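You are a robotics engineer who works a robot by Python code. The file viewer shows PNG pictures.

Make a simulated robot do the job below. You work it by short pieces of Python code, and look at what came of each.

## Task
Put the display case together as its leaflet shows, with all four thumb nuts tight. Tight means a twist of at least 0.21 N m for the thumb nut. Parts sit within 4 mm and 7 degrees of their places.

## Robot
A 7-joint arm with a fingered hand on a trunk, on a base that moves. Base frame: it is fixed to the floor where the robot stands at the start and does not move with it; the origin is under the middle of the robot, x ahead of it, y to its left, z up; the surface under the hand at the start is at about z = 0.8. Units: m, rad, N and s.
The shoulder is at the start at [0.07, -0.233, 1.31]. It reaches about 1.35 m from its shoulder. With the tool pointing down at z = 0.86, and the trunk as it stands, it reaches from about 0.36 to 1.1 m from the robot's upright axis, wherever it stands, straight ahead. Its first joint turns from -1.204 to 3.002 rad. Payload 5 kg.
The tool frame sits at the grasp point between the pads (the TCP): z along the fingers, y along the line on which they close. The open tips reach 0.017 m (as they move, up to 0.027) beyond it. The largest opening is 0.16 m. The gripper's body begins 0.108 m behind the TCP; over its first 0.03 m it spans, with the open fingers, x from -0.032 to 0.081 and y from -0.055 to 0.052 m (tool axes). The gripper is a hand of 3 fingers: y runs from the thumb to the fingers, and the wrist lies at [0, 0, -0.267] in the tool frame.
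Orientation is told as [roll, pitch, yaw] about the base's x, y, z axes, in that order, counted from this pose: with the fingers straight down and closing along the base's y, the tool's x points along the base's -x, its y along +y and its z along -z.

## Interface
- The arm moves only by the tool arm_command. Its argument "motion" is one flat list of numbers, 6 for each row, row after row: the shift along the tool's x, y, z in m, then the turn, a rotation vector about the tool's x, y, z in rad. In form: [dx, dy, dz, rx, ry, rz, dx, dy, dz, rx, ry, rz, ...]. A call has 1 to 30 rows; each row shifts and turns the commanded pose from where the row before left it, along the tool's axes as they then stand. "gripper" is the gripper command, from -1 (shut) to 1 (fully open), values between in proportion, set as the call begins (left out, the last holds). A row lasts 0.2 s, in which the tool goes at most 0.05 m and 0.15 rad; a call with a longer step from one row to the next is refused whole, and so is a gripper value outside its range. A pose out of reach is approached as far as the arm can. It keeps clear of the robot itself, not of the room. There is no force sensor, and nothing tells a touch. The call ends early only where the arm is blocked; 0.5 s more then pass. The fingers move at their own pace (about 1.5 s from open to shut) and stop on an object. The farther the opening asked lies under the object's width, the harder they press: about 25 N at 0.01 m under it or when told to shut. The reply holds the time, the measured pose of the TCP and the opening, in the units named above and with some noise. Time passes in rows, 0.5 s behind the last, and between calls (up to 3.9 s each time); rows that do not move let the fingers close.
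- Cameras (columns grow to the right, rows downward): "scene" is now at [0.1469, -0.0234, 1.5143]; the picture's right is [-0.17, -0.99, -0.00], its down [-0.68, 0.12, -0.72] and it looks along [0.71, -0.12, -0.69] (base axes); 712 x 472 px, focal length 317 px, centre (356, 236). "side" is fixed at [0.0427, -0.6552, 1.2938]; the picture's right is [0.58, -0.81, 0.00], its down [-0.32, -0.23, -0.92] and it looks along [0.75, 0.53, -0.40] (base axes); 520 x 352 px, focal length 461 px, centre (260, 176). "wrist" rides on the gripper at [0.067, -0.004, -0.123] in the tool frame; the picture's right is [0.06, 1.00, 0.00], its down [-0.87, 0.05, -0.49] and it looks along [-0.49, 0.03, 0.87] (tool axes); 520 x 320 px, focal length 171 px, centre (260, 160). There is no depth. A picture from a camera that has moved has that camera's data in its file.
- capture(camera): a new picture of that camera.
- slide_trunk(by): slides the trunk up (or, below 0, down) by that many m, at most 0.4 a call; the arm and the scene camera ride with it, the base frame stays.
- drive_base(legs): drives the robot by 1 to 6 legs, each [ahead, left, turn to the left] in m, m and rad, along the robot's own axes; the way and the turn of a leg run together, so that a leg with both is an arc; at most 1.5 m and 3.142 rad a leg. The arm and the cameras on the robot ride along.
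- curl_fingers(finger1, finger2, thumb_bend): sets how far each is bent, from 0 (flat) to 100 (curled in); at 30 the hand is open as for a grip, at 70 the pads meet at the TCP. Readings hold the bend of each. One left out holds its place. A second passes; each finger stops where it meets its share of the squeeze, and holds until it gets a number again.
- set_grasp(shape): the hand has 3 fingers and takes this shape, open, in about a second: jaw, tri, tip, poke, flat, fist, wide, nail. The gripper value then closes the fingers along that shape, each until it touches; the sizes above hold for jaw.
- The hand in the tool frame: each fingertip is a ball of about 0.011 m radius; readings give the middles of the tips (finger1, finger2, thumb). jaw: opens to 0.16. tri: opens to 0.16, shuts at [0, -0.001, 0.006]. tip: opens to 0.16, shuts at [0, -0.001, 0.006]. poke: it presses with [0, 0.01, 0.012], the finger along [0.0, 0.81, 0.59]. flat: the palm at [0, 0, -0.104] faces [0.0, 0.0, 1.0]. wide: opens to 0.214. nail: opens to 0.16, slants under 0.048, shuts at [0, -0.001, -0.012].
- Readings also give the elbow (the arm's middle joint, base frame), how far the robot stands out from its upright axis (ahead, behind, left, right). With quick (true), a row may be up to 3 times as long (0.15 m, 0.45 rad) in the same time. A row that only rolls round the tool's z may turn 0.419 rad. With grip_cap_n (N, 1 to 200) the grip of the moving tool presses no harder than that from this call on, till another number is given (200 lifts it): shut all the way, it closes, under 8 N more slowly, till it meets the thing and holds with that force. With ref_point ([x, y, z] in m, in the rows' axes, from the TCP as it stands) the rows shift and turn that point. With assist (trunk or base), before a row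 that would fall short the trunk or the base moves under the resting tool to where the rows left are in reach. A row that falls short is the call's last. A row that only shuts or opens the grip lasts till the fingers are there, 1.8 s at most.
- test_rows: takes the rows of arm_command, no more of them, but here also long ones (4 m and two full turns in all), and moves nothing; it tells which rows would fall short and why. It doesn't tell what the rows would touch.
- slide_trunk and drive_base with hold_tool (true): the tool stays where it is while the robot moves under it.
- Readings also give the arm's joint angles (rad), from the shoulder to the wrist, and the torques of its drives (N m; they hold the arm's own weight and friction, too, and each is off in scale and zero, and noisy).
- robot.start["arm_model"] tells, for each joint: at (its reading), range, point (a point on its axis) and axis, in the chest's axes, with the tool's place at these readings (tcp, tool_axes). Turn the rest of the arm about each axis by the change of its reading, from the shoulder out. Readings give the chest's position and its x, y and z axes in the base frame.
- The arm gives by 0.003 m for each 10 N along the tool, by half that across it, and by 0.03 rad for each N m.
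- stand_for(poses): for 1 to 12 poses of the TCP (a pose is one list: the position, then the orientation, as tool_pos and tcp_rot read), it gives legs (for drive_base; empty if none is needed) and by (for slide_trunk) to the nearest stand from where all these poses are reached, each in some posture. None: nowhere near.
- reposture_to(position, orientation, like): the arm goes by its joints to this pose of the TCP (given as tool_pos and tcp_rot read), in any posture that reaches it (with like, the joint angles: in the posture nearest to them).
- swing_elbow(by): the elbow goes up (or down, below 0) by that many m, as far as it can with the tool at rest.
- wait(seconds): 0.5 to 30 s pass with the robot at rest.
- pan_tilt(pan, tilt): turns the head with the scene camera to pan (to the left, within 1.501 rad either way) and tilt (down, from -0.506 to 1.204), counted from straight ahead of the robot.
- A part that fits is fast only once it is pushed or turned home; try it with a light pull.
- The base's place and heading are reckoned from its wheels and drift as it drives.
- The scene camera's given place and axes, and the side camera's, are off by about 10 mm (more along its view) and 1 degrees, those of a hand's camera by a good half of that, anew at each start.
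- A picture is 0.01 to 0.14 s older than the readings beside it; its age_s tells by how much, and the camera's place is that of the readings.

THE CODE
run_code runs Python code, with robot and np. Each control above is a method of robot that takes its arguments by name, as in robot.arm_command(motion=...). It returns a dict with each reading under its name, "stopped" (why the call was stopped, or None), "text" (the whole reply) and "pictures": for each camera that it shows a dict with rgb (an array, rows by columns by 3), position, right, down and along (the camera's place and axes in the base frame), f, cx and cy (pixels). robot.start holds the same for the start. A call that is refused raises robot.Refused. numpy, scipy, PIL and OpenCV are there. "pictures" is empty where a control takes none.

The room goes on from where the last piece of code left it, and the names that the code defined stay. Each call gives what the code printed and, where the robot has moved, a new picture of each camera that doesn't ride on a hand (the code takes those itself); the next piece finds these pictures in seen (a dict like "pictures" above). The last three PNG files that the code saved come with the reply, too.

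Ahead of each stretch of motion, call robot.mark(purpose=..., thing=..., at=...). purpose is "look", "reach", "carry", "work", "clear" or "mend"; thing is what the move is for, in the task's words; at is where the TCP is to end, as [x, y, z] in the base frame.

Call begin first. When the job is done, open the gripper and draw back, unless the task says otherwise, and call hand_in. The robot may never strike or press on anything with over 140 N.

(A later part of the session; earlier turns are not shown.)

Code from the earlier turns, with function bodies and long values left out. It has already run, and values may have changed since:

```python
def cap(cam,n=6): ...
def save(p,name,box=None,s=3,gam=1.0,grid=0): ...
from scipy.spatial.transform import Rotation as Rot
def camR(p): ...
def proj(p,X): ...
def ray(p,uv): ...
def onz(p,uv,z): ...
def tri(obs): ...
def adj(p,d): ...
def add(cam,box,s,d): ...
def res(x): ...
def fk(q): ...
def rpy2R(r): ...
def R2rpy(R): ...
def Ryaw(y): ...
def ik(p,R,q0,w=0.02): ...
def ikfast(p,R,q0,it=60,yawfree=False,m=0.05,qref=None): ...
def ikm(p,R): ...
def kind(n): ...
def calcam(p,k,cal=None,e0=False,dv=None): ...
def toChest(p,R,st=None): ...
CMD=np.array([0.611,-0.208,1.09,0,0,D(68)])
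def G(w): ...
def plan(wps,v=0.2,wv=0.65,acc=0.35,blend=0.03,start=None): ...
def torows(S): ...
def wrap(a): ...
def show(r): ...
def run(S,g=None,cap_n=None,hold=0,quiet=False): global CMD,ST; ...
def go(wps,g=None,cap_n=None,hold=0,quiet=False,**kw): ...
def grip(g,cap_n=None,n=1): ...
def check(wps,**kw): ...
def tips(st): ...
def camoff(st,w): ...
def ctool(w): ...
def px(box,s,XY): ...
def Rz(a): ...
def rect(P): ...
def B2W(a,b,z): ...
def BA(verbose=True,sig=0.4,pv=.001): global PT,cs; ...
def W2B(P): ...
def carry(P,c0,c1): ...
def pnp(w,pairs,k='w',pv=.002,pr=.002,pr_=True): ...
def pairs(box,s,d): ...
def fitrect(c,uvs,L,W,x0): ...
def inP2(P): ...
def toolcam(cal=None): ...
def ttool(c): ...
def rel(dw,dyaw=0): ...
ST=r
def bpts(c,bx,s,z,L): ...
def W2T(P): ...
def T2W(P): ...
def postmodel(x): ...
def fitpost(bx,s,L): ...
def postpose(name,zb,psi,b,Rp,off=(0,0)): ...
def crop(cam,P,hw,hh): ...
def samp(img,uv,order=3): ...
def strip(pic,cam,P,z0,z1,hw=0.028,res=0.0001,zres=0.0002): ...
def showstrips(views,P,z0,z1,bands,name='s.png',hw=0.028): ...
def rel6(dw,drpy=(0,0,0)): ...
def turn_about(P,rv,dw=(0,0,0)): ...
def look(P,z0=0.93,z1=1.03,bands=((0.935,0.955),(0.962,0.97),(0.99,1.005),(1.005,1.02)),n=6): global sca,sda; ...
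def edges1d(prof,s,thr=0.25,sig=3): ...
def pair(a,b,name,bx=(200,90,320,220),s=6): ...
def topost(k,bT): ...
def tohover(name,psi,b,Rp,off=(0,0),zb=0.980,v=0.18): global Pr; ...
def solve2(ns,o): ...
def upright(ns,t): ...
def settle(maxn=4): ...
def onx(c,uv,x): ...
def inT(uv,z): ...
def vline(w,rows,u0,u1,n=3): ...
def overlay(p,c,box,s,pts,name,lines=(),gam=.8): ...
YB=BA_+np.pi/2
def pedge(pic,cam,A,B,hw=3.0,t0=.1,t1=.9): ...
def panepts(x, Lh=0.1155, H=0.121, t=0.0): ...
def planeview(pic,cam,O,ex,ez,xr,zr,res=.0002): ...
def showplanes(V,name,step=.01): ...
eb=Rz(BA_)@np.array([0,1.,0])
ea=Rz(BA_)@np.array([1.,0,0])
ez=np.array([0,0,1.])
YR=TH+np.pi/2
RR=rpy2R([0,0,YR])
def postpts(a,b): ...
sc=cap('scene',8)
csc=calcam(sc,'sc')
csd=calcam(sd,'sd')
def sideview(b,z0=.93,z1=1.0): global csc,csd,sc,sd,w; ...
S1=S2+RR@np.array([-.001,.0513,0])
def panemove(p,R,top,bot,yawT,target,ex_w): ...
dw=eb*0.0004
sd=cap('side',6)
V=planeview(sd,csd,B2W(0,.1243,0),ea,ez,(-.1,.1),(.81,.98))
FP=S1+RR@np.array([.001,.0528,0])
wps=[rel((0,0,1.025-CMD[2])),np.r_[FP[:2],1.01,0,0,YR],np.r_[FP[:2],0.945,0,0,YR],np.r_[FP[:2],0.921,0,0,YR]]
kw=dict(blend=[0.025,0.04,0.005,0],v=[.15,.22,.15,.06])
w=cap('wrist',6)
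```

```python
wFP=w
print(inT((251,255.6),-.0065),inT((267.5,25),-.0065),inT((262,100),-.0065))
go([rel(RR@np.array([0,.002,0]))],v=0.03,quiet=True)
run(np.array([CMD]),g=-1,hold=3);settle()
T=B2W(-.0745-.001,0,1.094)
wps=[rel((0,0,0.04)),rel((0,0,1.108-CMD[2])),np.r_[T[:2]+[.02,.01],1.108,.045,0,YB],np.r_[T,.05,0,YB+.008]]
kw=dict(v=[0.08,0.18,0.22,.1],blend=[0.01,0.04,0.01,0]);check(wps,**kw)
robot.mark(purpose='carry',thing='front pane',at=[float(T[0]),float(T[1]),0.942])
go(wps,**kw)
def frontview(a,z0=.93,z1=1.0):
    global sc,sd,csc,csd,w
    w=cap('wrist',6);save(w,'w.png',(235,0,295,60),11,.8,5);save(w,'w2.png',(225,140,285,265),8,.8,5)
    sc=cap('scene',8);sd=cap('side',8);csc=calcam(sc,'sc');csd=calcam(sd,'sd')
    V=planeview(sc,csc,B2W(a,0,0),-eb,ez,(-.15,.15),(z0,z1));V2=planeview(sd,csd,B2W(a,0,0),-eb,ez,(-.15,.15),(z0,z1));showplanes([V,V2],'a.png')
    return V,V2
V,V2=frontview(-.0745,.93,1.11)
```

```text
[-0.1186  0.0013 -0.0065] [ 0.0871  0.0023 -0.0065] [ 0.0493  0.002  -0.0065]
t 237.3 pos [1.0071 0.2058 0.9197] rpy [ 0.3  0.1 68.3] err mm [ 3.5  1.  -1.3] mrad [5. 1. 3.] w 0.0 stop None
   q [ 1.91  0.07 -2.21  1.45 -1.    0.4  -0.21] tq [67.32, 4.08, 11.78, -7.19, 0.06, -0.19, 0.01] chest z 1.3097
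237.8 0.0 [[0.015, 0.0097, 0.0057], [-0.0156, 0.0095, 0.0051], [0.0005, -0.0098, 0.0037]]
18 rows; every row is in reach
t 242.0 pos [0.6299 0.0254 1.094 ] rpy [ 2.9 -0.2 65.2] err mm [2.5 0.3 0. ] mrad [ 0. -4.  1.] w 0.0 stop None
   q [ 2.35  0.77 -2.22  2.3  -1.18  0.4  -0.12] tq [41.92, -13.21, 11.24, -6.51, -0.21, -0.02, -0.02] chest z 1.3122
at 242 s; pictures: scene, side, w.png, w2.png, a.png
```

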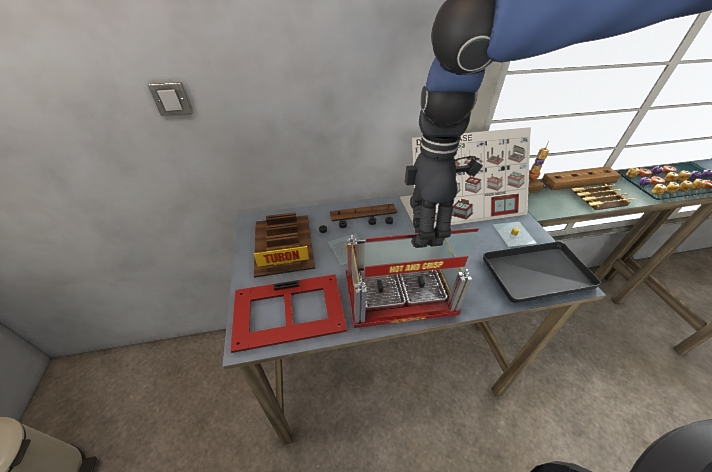

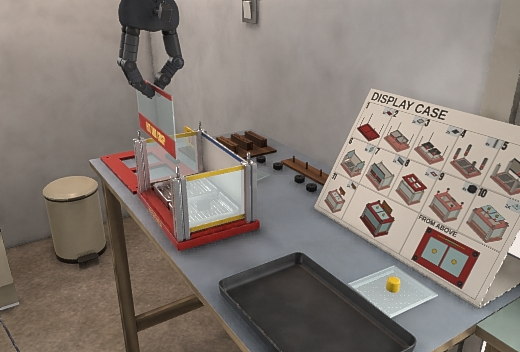

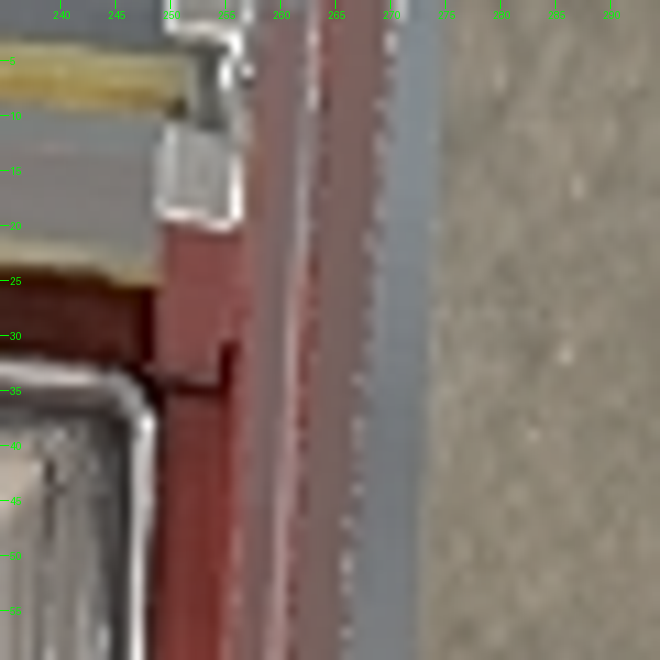

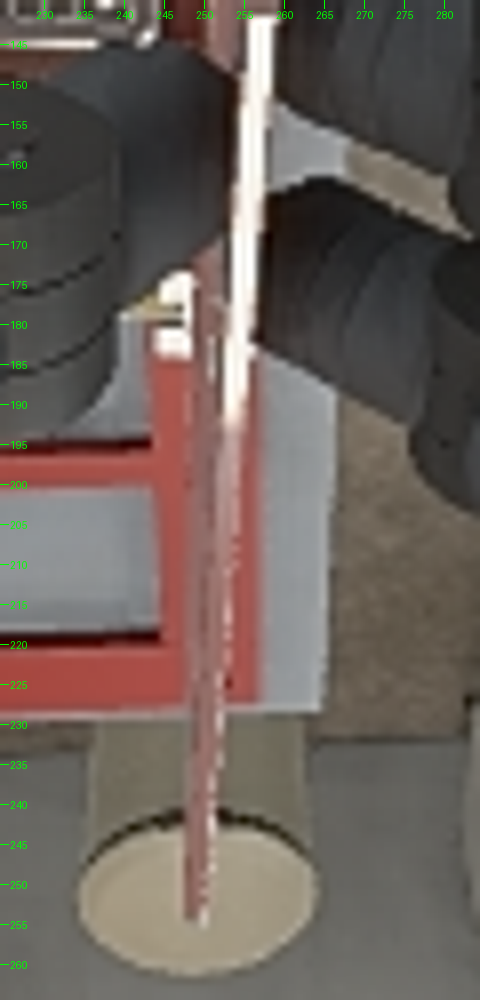

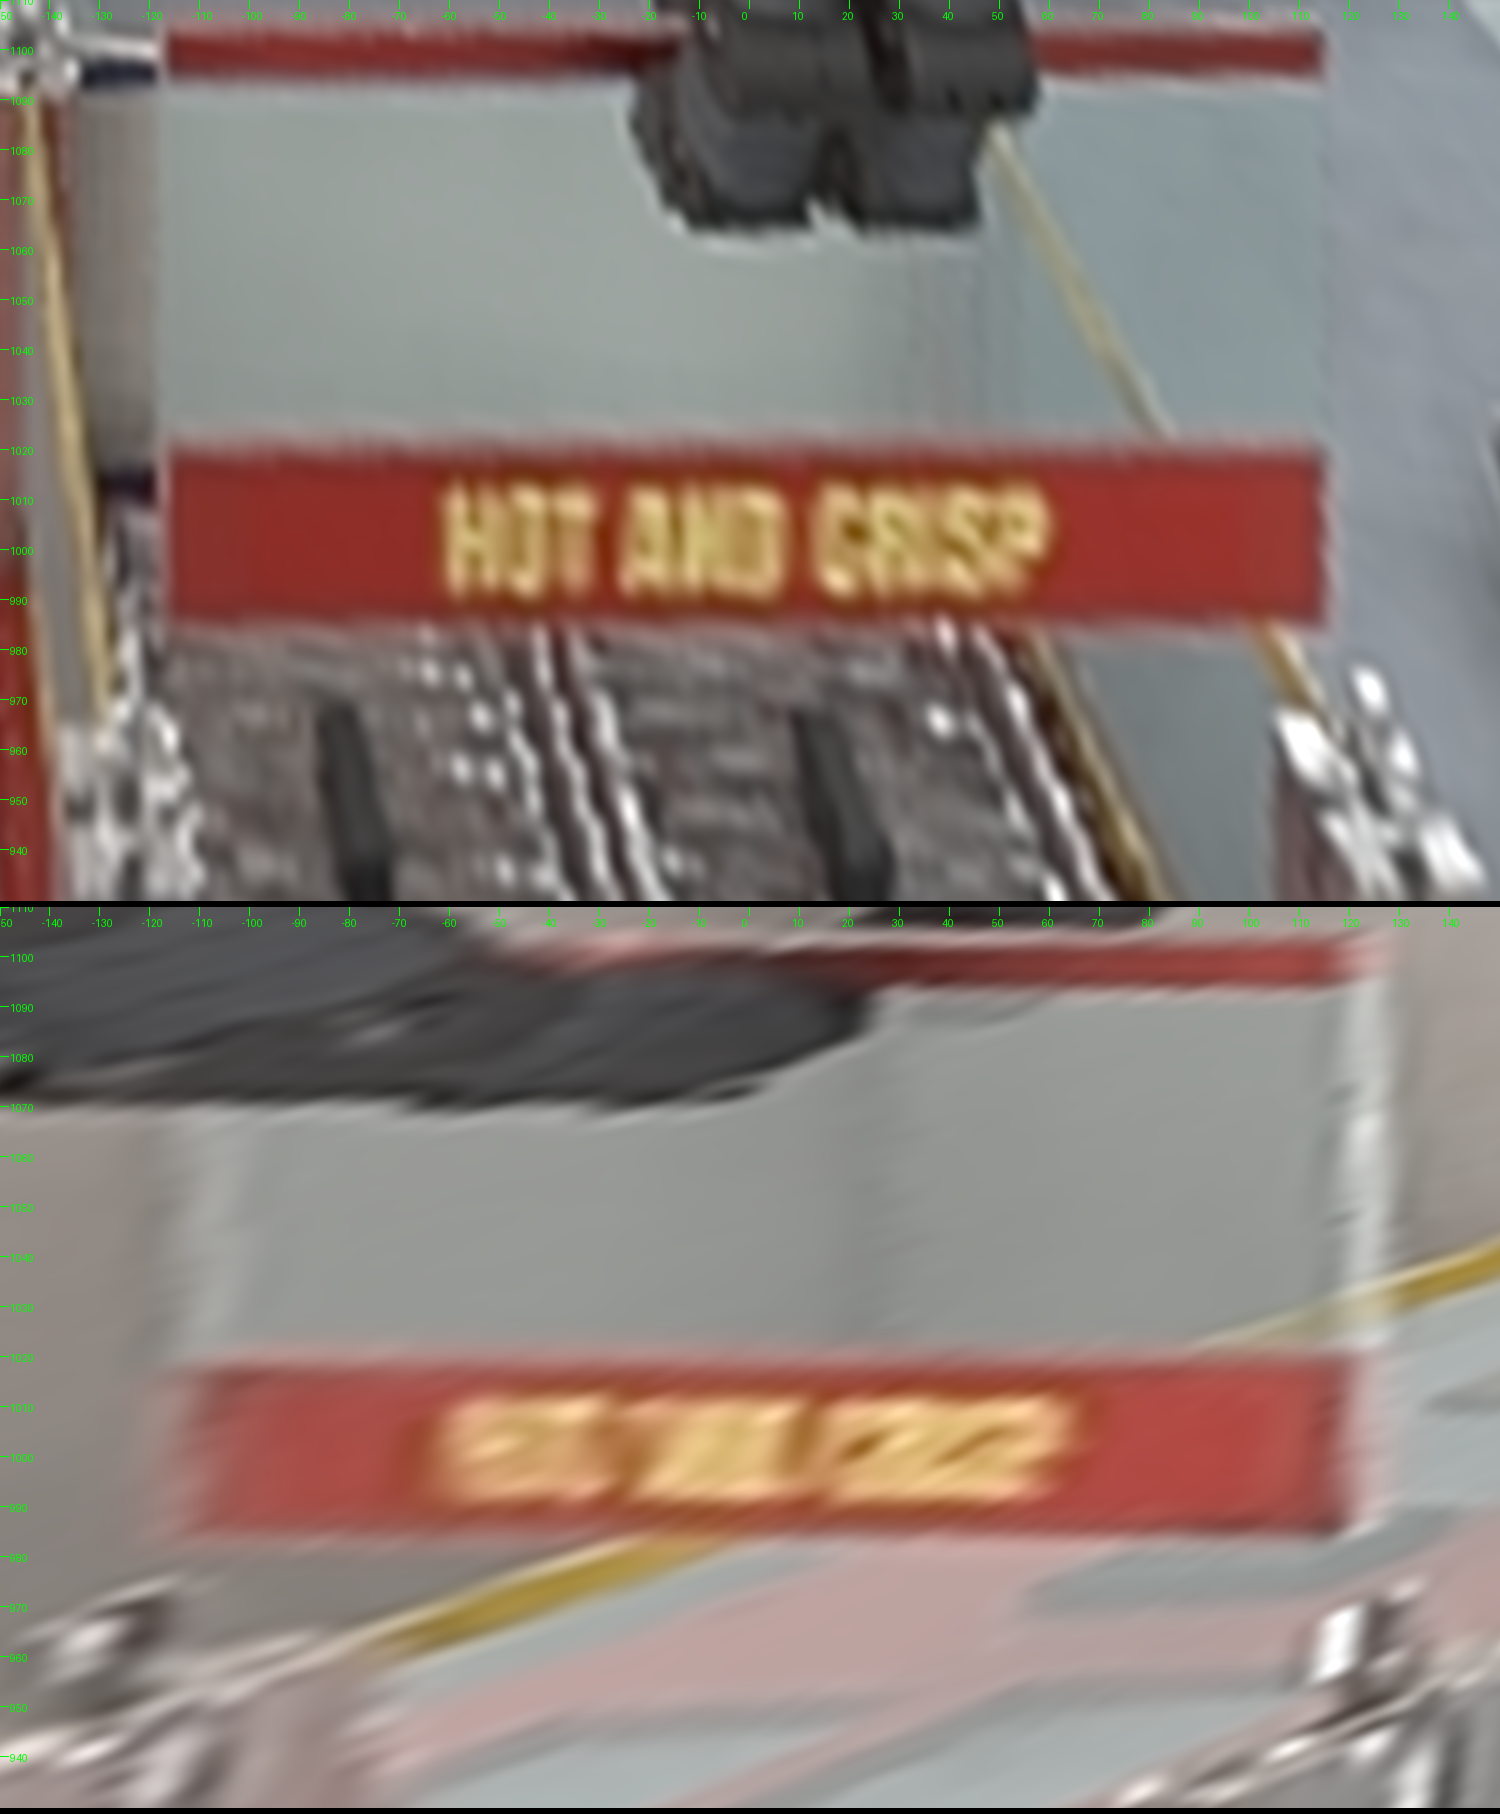

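```python
vline(w,[15,45,60,80,100,120,165,200,225,245],240,275)
fR=postpts(-1,-1);fL=postpts(-1,1)
wc=pnp(w,[(fR(1,1),(248.7,19.4)),(B2W(-.0745+.00375,-.1123,.9505),(256.1,20.3)),(B2W(-.0625,-.1205,.9505),(249.0,11.0)),(fL(1,-1),(244.3,173.6)),(fL(1,1),(243.7,183.8))])
p,R=ttool(wc);print(W2B(p),np.degrees(R2rpy(R)),'cmd',W2B(CMD[:3]))
zt=-.008;zb=zt+.12
print('top',inT((266.0,20),zt),inT((256.3,150),zt),inT((249.1,255),zt))
print('bot back',inT((256.6,15),zb),inT((254.8,55),zb),inT((248.6,175),zb))
im,s,z=V
for za,zb_ in((1.095,1.102),(1.04,1.06),(.988,1.01),(.93,.945)):
    m=im[(z>za)&(z<zb_)].mean(0);print(za,edges1d(m[:300],s[:300]),'|',edges1d(m[-300:],s[-300:]))
for sa,sb in((-.11,-.08),(.08,.11)):
    m=im[:,(s>sa)&(s<sb)].mean(1);print(sa,edges1d(m[::-1],z[::-1]))
```

```text
15.5 249.3(+4) 251.0(-3) 255.9(+6) 257.1(-9) 261.9(+3) 263.4(-3)
45.5 245.8(-4) 247.1(+12) 248.9(-11) 260.0(+4) 261.8(-4)
60.5 244.9(-6) 246.8(+17) 248.1(-19)
80.5 245.8(+14) 247.1(-15) 253.9(+10) 255.1(-9)
100.5 243.0(+3) 244.9(-6) 247.8(+4) 252.9(+4) 254.1(-4) 256.9(+5) 258.1(-6) 259.2(+2) 263.1(+3) 271.0(-4)
120.5 242.8(-10) 243.9(+17) 245.2(-16) 251.9(+5)
165.5 254.2(+11) 257.9(-14)
200.5 252.0(+4) 255.0(-5) 257.1(+2) 266.9(-6)
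225.5 251.8(+4) 253.0(-7) 254.2(+3) 257.4(+3) 265.5(-5)
245.5 241.1(+2) 248.0(-5) 251.0(+5) 252.2(-2) 260.1(-3) 263.0(+2)
pnp shift mm [-0.6  0.2 -0.6] mrad [ 0.1 -0.2  0.7] rms 0.2
[-0.0724 -0.0001  1.0946] [ 2.817  -0.2271 65.186 ] cmd [-0.0755  0.      1.094 ]
top [ 0.0888  0.0013 -0.008 ] [ 0.0145  0.0003 -0.008 ] [-0.1151 -0.0008 -0.008 ]
bot back [ 0.1122 -0.0062  0.112 ] [ 0.0763 -0.0064  0.112 ] [-0.0921 -0.0084  0.112 ]
1.095 -147.8(-4) -142.4(+7) -139.6(-3) -137.0(+5) -134.4(-10) -116.8(-10) | 114.6(+8)
1.04 -145.4(+3) -140.6(+7) -137.8(-8) | 114.0(-1) 117.4(+0) 123.2(+0)
0.988 -144.6(+7) -134.0(+5) -131.2(-7) -127.0(-3) -124.6(+4) -119.8(+2) -116.2(-5) | 115.0(+8)
0.93 -139.8(+6) -135.4(+6) -130.4(+4) -126.0(-9) -121.0(+7) -114.4(+5) -111.2(-9) -102.2(+2) | 104.8(-4) 116.2(+6) 121.2(+6) 129.4(-9) 135.2(+12) 142.6(-6) 146.0(-4)
-0.11 973.6(+2) 985.2(-4) 1020.0(+4) 1093.8(-6) 1103.2(+5)
0.08 985.2(-5) 1020.0(+5) 1094.8(-8) 1103.6(+7) 1108.0(-3)
at 242 s; pictures: none, as the robot has not moved
```

```python
T=panemove(p,R,(.0009,.0002,-.008),(.0009,-.0059,.112),.0107,B2W(-.0745,0,.9545),-eb)
print(T,np.degrees(T[3:]))
T1=T.copy();T1[2]+=0.02
go([T1,T],v=[0.05,0.04],blend=0.004)
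V,V2=frontview(-.0745,.93,1.0)
im,s,z=V
for za,zb_ in((.962,.985),(.93,.945)):
    m=im[(z>za)&(z<zb_)].mean(0);print(za,edges1d(m[:300],s[:300]),'|',edges1d(m[-300:],s[-300:]))
```

```text
bottom now [-0.072  -0.0005  0.9824] rv [-0.0029  0.0031  0.0015] shift [-0.0021  0.0015 -0.0279]
[0.6257 0.027  1.0661 0.0516 0.004  1.1381] [ 2.9576  0.2272 65.2084]
t 243.3 pos [0.6302 0.0259 1.0665] rpy [ 2.9 -0.1 65.2] err mm [ 4.5 -1.1  0.4] mrad [-2. -6. -0.] w 0.0002 stop None
   q [ 2.3   0.77 -2.23  2.3  -1.16  0.35 -0.11] tq [41.83, -12.07, 10.95, -4.78, -0.03, -0.03, -0.02] chest z 1.3122
0.962 -142.4(+9) -139.4(-3) -131.4(+5) -128.8(-4) -126.2(+7) -122.6(-8) -115.4(-5) | 115.8(+8) 119.0(-2) 122.2(+6) 126.2(-5)
0.93 -139.6(+5) -135.6(+8) -132.4(-2) -125.8(-8) -121.0(+8) -117.0(-2) -109.4(-8) -100.2(+3) | 105.0(-4) 120.8(+10) 128.6(-9) 135.4(+13) 141.8(-5) 146.2(-5)
at 243 s; pictures: scene, side, w.png, w2.png, a.png
```

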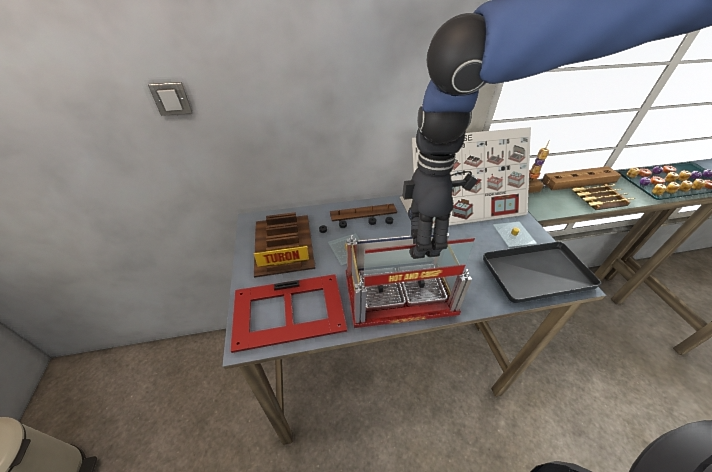

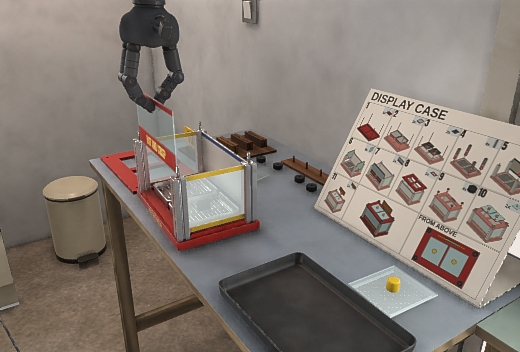

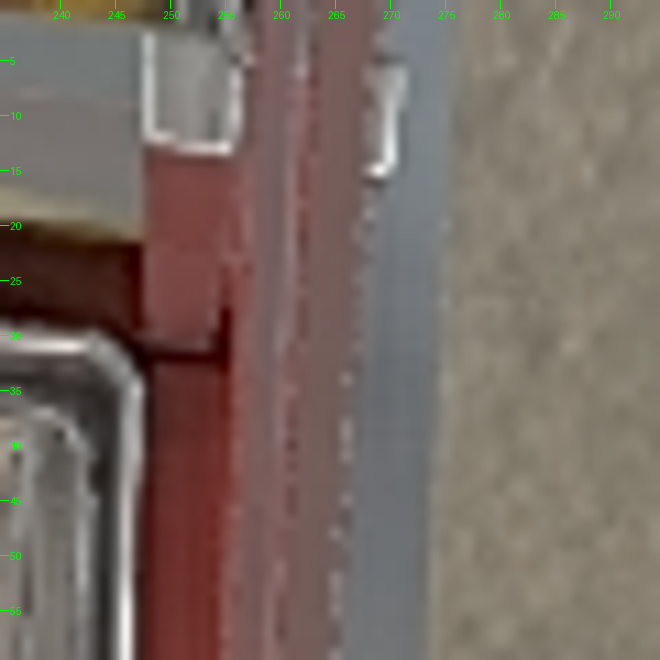

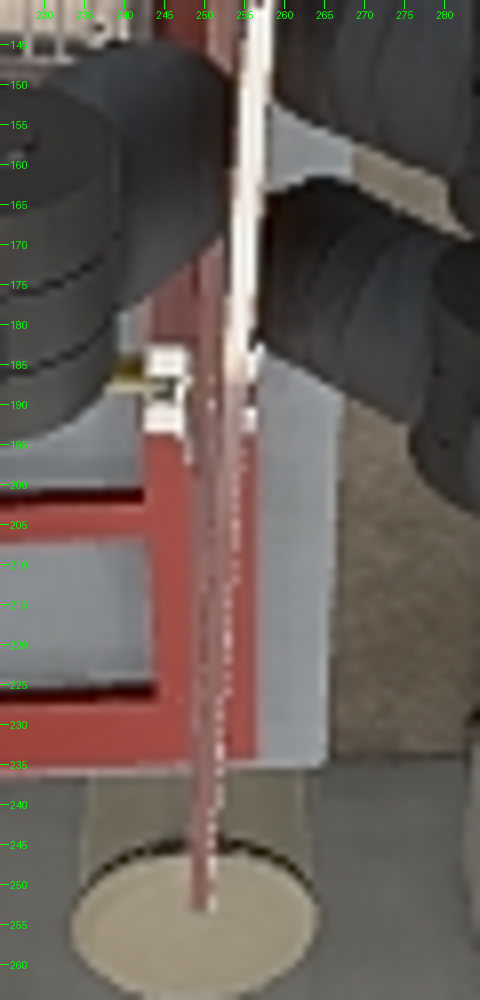

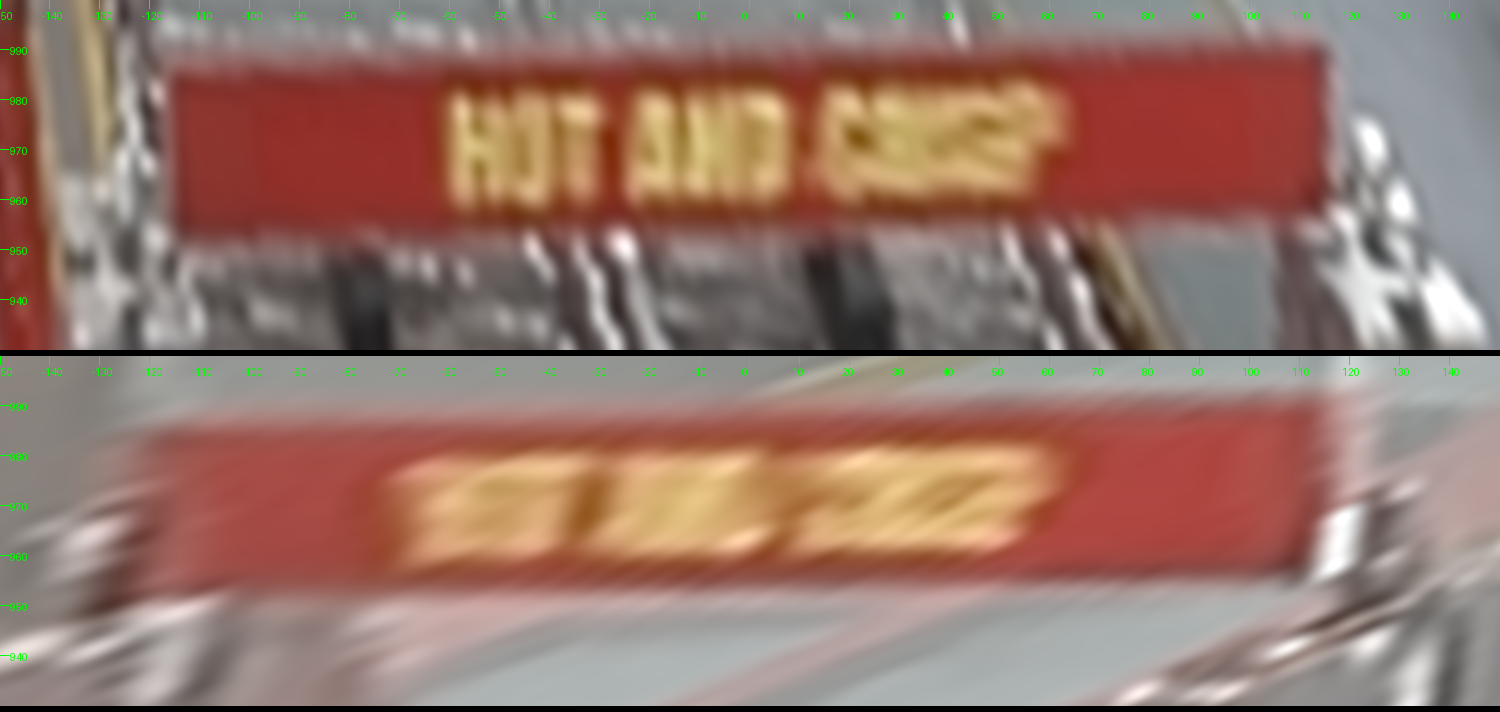

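```python
print(ST['fingertips'])
wprev=w
V,V2=frontview(-.0745,.93,1.09)
vline(w,[15,45,60,80,100,120,165,200,225,245],240,275)
im,s,z=V
for za,zb_ in((1.066,1.074),(.962,.985),(.93,.945)):
    m=im[(z>za)&(z<zb_)].mean(0);print(za,edges1d(m[:300],s[:300]),'|',edges1d(m[-300:],s[-300:]))
for sa,sb in((-.11,-.09),(.08,.1)):
    m=im[:,(s>sa)&(s<sb)].mean(1);print(sa,edges1d(m[::-1],z[::-1]))
im,s,z=V2
for sa,sb in((-.10,-.08),(.08,.1)):
    m=im[:,(s>sa)&(s<sb)].mean(1);print(sa,edges1d(m[::-1],z[::-1]))
wc=pnp(w,[(fR(1,1),(247.6,12.4)),(B2W(-.0745+.00375,-.1123,.9505),(255.6,13.6)),(fR(-1,1),(270.4,15.6)),(fL(1,-1),(242.6,182.6)),(fL(1,1),(242.2,193.7)),(fL(-1,1),(256.4,193.8))])
p,R=ttool(wc);print(W2B(p),np.degrees(R2rpy(R)),'cmd',W2B(CMD[:3]))
```

```text
[[0.015, 0.0104, 0.0047], [-0.0156, 0.0095, 0.0051], [-0.0006, -0.0083, 0.0037]]
15.5 248.0(-4) 260.9(+2) 262.1(-3) 269.1(+5) 270.9(-5)
45.5 243.7(-5) 245.8(+11) 247.2(-11)
60.5 245.7(+14) 247.1(-18)
80.5 240.9(+5) 242.2(-7) 244.8(+13) 246.1(-15) 253.9(+8) 255.1(-6)
100.5 241.8(+2) 243.1(-4) 246.9(+3) 253.0(+3) 254.1(-2) 256.9(+2) 258.1(-2) 262.9(+2) 271.9(-2)
120.5 242.9(+19) 244.2(-18)
165.5 254.1(+14) 257.9(-12)
200.5 243.0(+3) 252.0(+3) 253.9(+2) 255.1(-5) 256.9(+3) 265.8(+2) 267.1(-6)
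225.5 254.1(-4) 257.1(+4) 264.8(+3) 266.0(-9)
245.5 248.2(+3) 250.7(+3) 252.0(-8)
1.066 -144.4(+7) -140.4(-9) -136.2(+2) -120.6(+5) -117.8(-7) | 114.0(+8)
0.962 -142.4(+9) -139.4(-3) -131.4(+5) -128.8(-4) -126.2(+7) -122.6(-8) -115.4(-5) | 115.8(+8) 119.0(-2) 122.2(+6) 126.2(-5)
0.93 -139.6(+5) -135.6(+8) -132.4(-2) -125.8(-8) -121.0(+8) -117.0(-2) -109.4(-8) -100.2(+3) | 105.0(-4) 120.8(+10) 128.6(-8) 135.4(+13) 141.8(-5) 146.2(-5)
-0.11 933.6(+3) 938.8(-3) 945.8(+2) 951.8(-3) 986.2(+4) 1009.8(-3) 1062.6(-8) 1071.6(+5)
0.08 956.0(-4) 991.4(+4) 1066.4(-7) 1076.0(+6)
-0.1 952.0(-3) 986.2(+3) 1037.2(-12) 1086.6(+4)
0.08 931.4(+8) 934.8(-9) 939.0(+3) 955.0(-7) 992.6(+5) 1065.6(-9) 1076.2(+5) 1086.4(-3) 1089.2(-2)
pnp shift mm [ 0.3 -0.4 -0.4] mrad [ 0.2  0.2 -0.5] rms 0.24
[-0.0734  0.0011  1.0656] [ 2.9678 -0.1489 65.2109] cmd [-0.0779  0.001   1.0661]
at 243 s; pictures: w.png, w2.png, a.png
```

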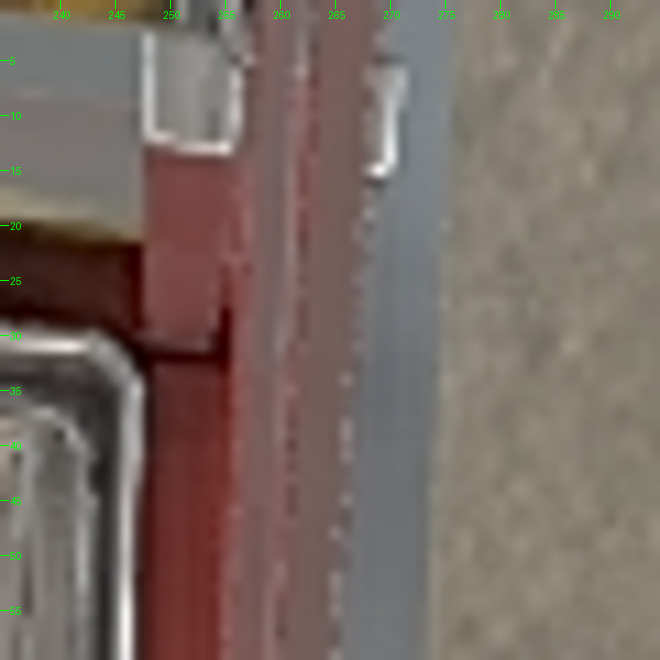

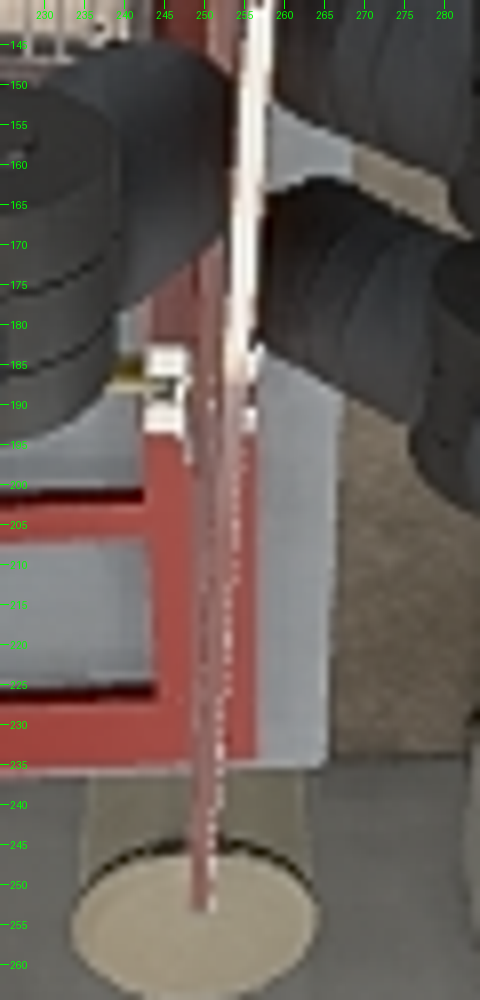

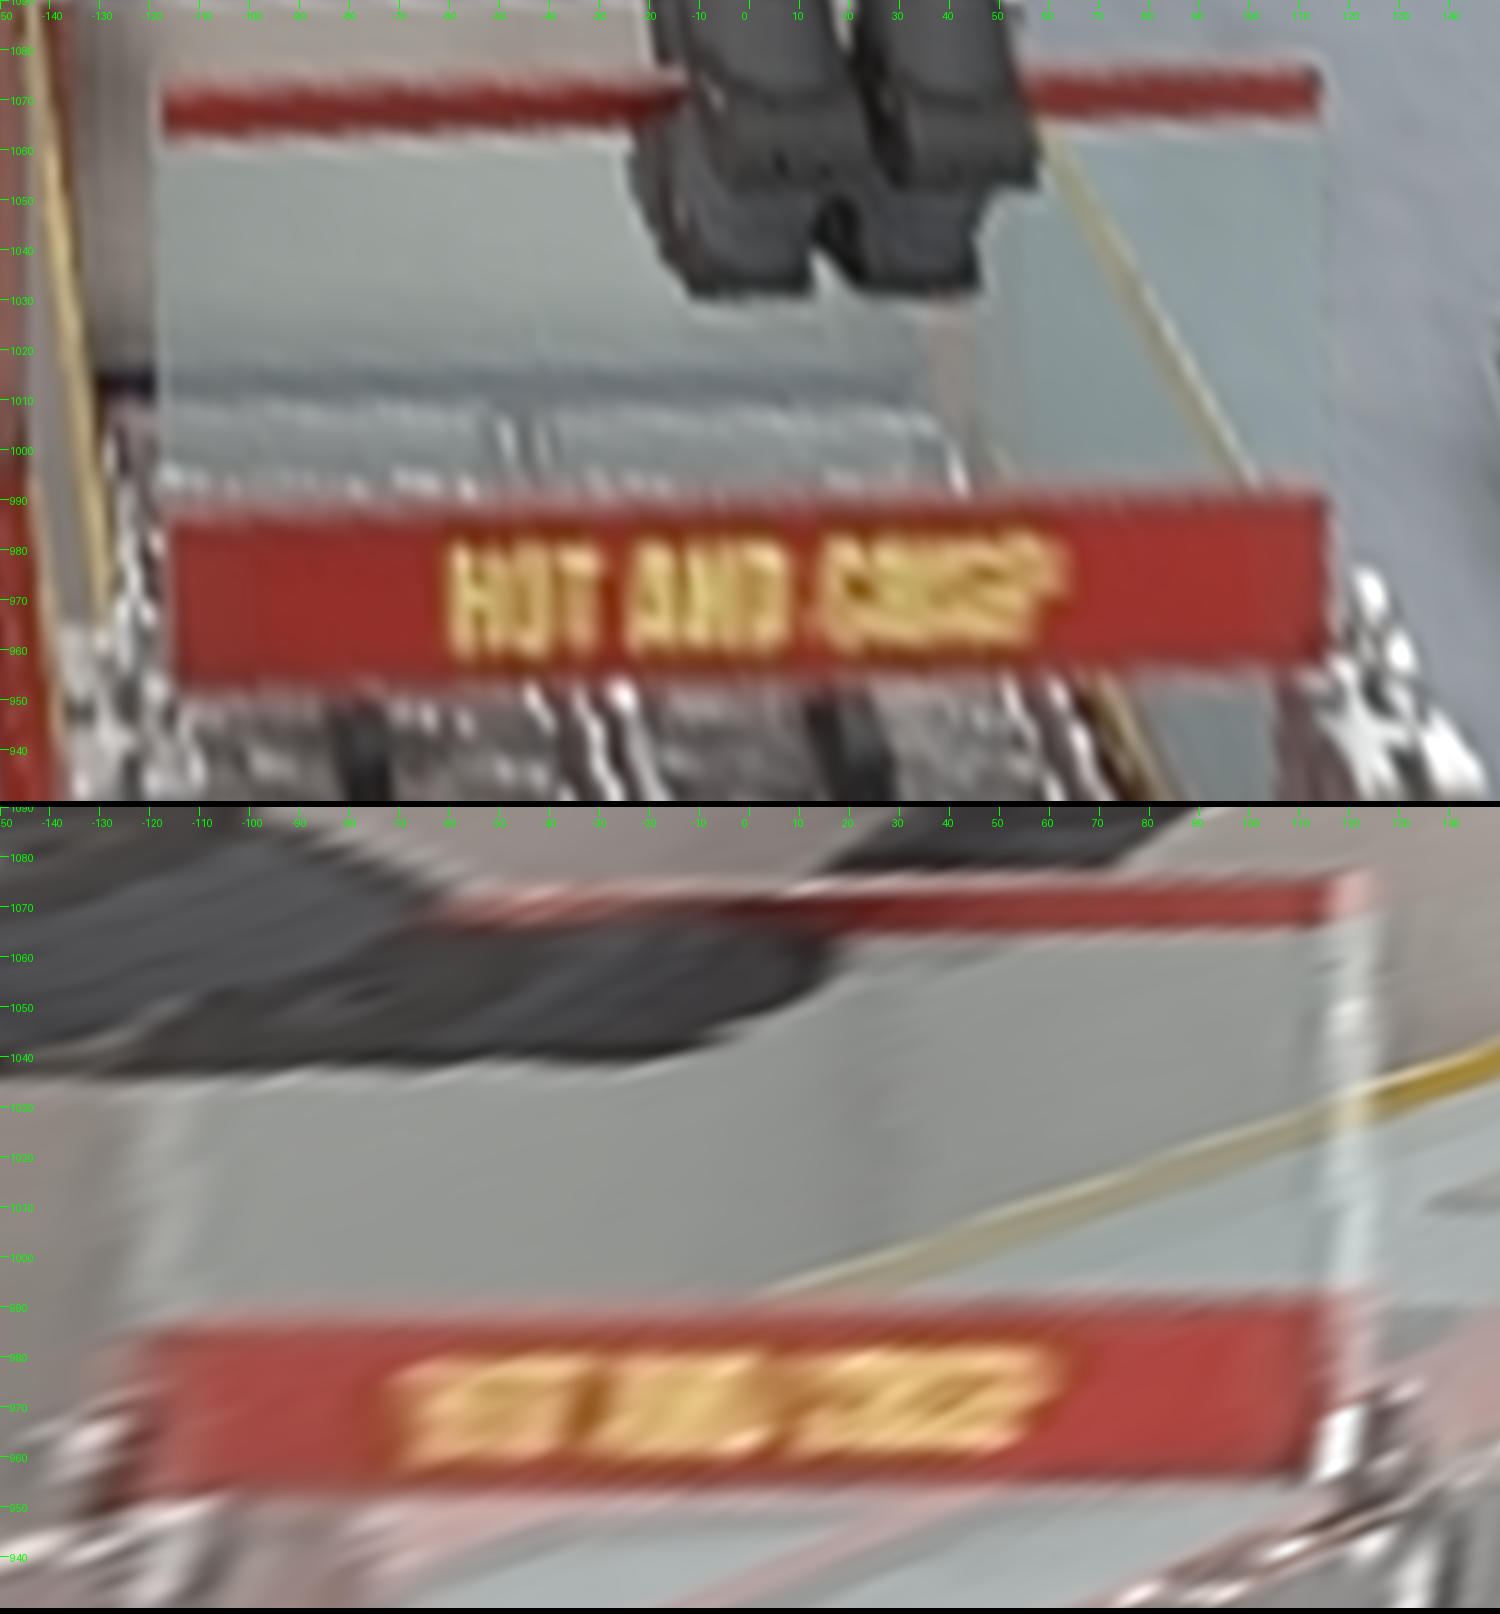

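```python
Pb=B2W(-.0738,-.0015,.954)
Pc=Pb+(CMD[:3]-p)
rv=ea*0.021+ez*(-0.0056)
print(W2B(Pb+Rot.from_rotvec(rv).apply(-eb*.1165)))
T=turn_about(Pc,rv,eb*.0013-ea*.0007+ez*0.0)
go([T],v=0.02)
def frontmeas():
    global V,V2
    V,V2=frontview(-.0745,.93,1.0)
    im,s,z=V
    for za,zb_ in((.962,.98),(.93,.945)):
        m=im[(z>za)&(z<zb_)].mean(0);print(za,edges1d(m[:300],s[:300]),'|',edges1d(m[-300:],s[-300:]))
    for sa,sb in((-.11,-.09),(.08,.1)):
        m=im[:,(s>sa)&(s<sb)].mean(1);print(sa,edges1d(m[::-1],z[::-1]))
frontmeas()
```

```text
[-0.0745 -0.118   0.9516]
t 244.3 pos [0.6258 0.0254 1.0672] rpy [ 2.9 -1.1 65.3] err mm [ 1.2 -1.   1.1] mrad [-0. -2.  7.] w 0.0002 stop None
   q [ 2.3   0.78 -2.23  2.31 -1.16  0.35 -0.12] tq [41.78, -13.35, 11.38, -5.34, -0.09, 0.07, -0.04] chest z 1.3122
0.962 -142.4(+10) -139.4(-3) -131.2(+6) -125.8(+3) -122.2(-9) -118.6(+3) -115.2(-6) | 116.4(+5) 121.8(+8) 126.0(-6)
0.93 -139.8(+6) -135.4(+6) -130.4(+3) -126.0(-9) -121.0(+7) -117.0(-2) -114.4(+3) -111.2(-7) -102.0(+3) | 104.6(-5) 117.0(+4) 121.0(+9) 129.0(-9) 135.2(+12) 142.2(-6) 145.8(-4)
-0.11 933.6(+3) 939.0(-3) 946.0(+3) 951.4(-4) 986.0(+4) 995.4(-1)
0.08 947.2(+1) 952.4(-4) 987.6(+4)
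at 244 s; pictures: scene, side, w.png, w2.png, a.png
```

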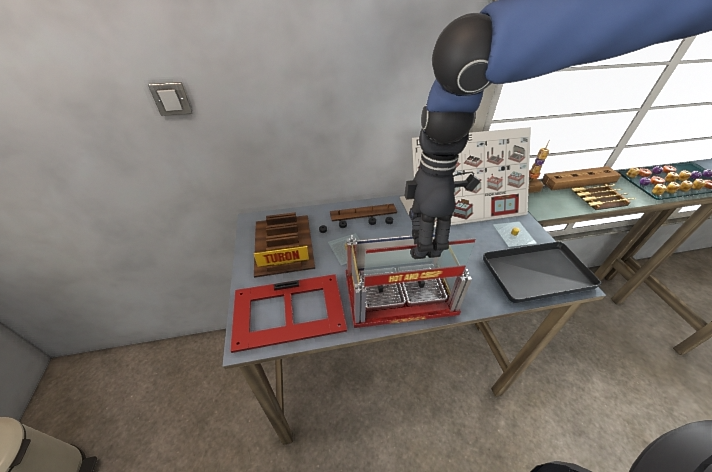

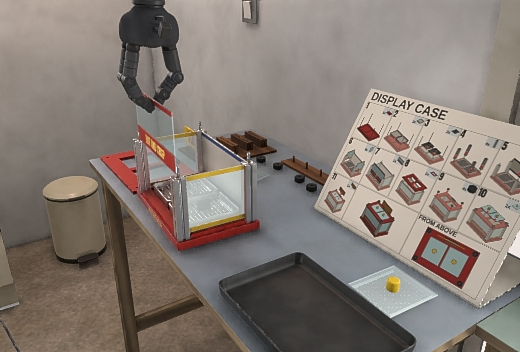

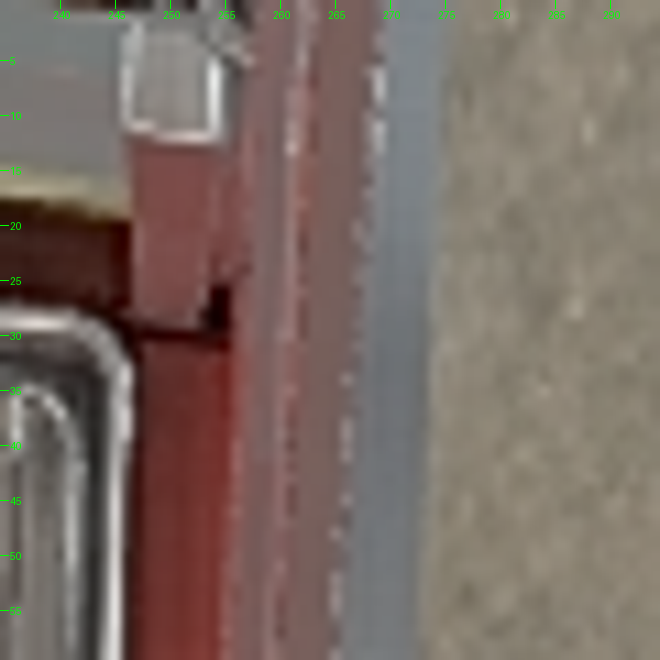

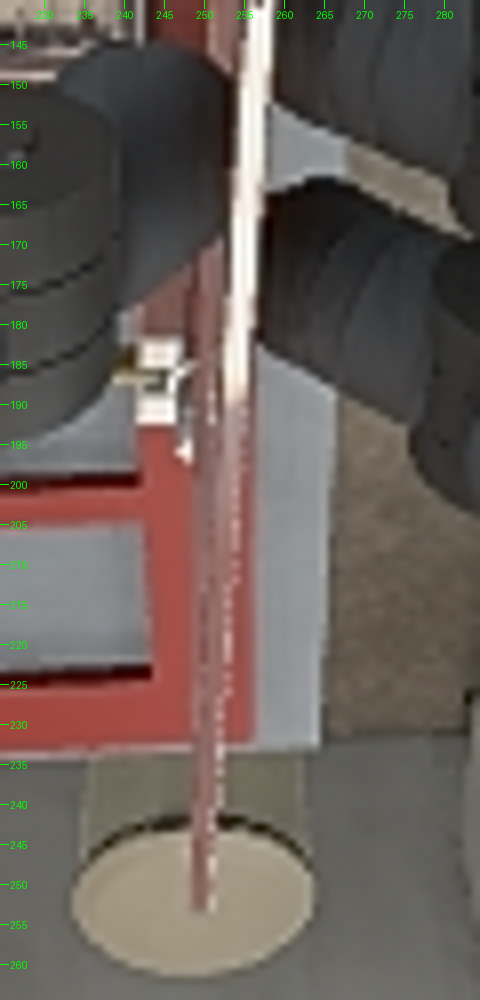

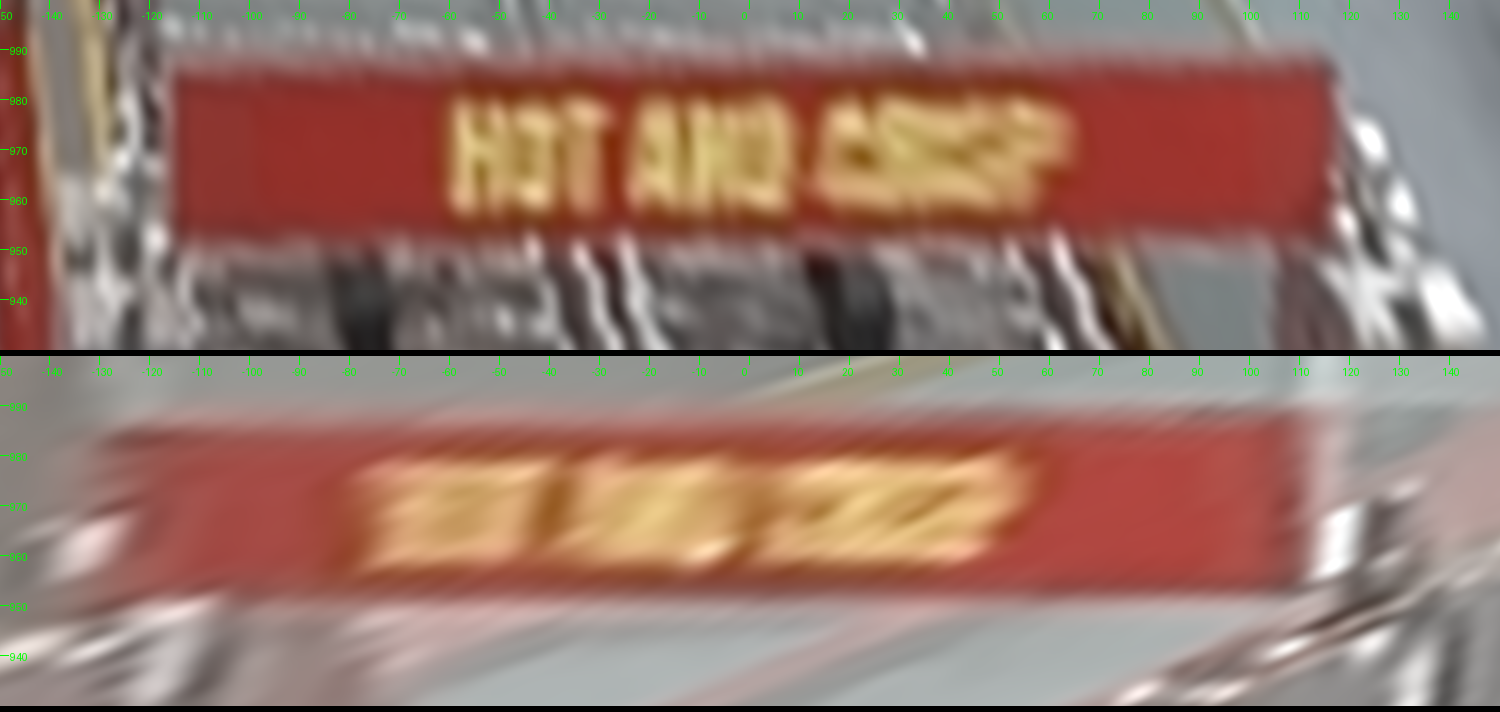

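```python
dw=ea*0.0006+eb*0.0006
go([rel(dw+[0,0,-.0005]),rel(dw+[0,0,-.011])],v=0.015,blend=0.0005)
frontmeas()
```

```text
t 245.3 pos [0.6276 0.0259 1.0557] rpy [ 2.9 -1.1 65.3] err mm [ 2.2 -0.7  0.6] mrad [-0. -2.  7.] w 0.0002 stop None
   q [ 2.25  0.8  -2.18  2.31 -1.19  0.32 -0.12] tq [42.23, -11.23, 11.14, -5.12, 0.15, -0.09, -0.03] chest z 1.3118
0.962 -142.6(+11) -139.6(-3) -131.4(+8) -128.8(-6) -126.4(+6) -123.0(-10) -119.8(+5) -117.0(-5) | 115.4(+8) 119.0(-4) 122.8(+10) 126.2(-7)
0.93 -139.4(+5) -135.6(+6) -128.8(+4) -125.8(-12) -121.4(+5) -110.2(-4) | 105.2(-3) 120.2(+9) 127.2(-7) 131.0(-6) 134.8(+12) 141.8(-4) 145.4(-5)
-0.11 935.2(+3) 940.4(-4) 974.6(+4) 991.6(+2) 996.0(-2)
0.08 937.2(+1) 942.4(-4) 977.2(+4)
at 245 s; pictures: scene, side, w.png, w2.png, a.png
```

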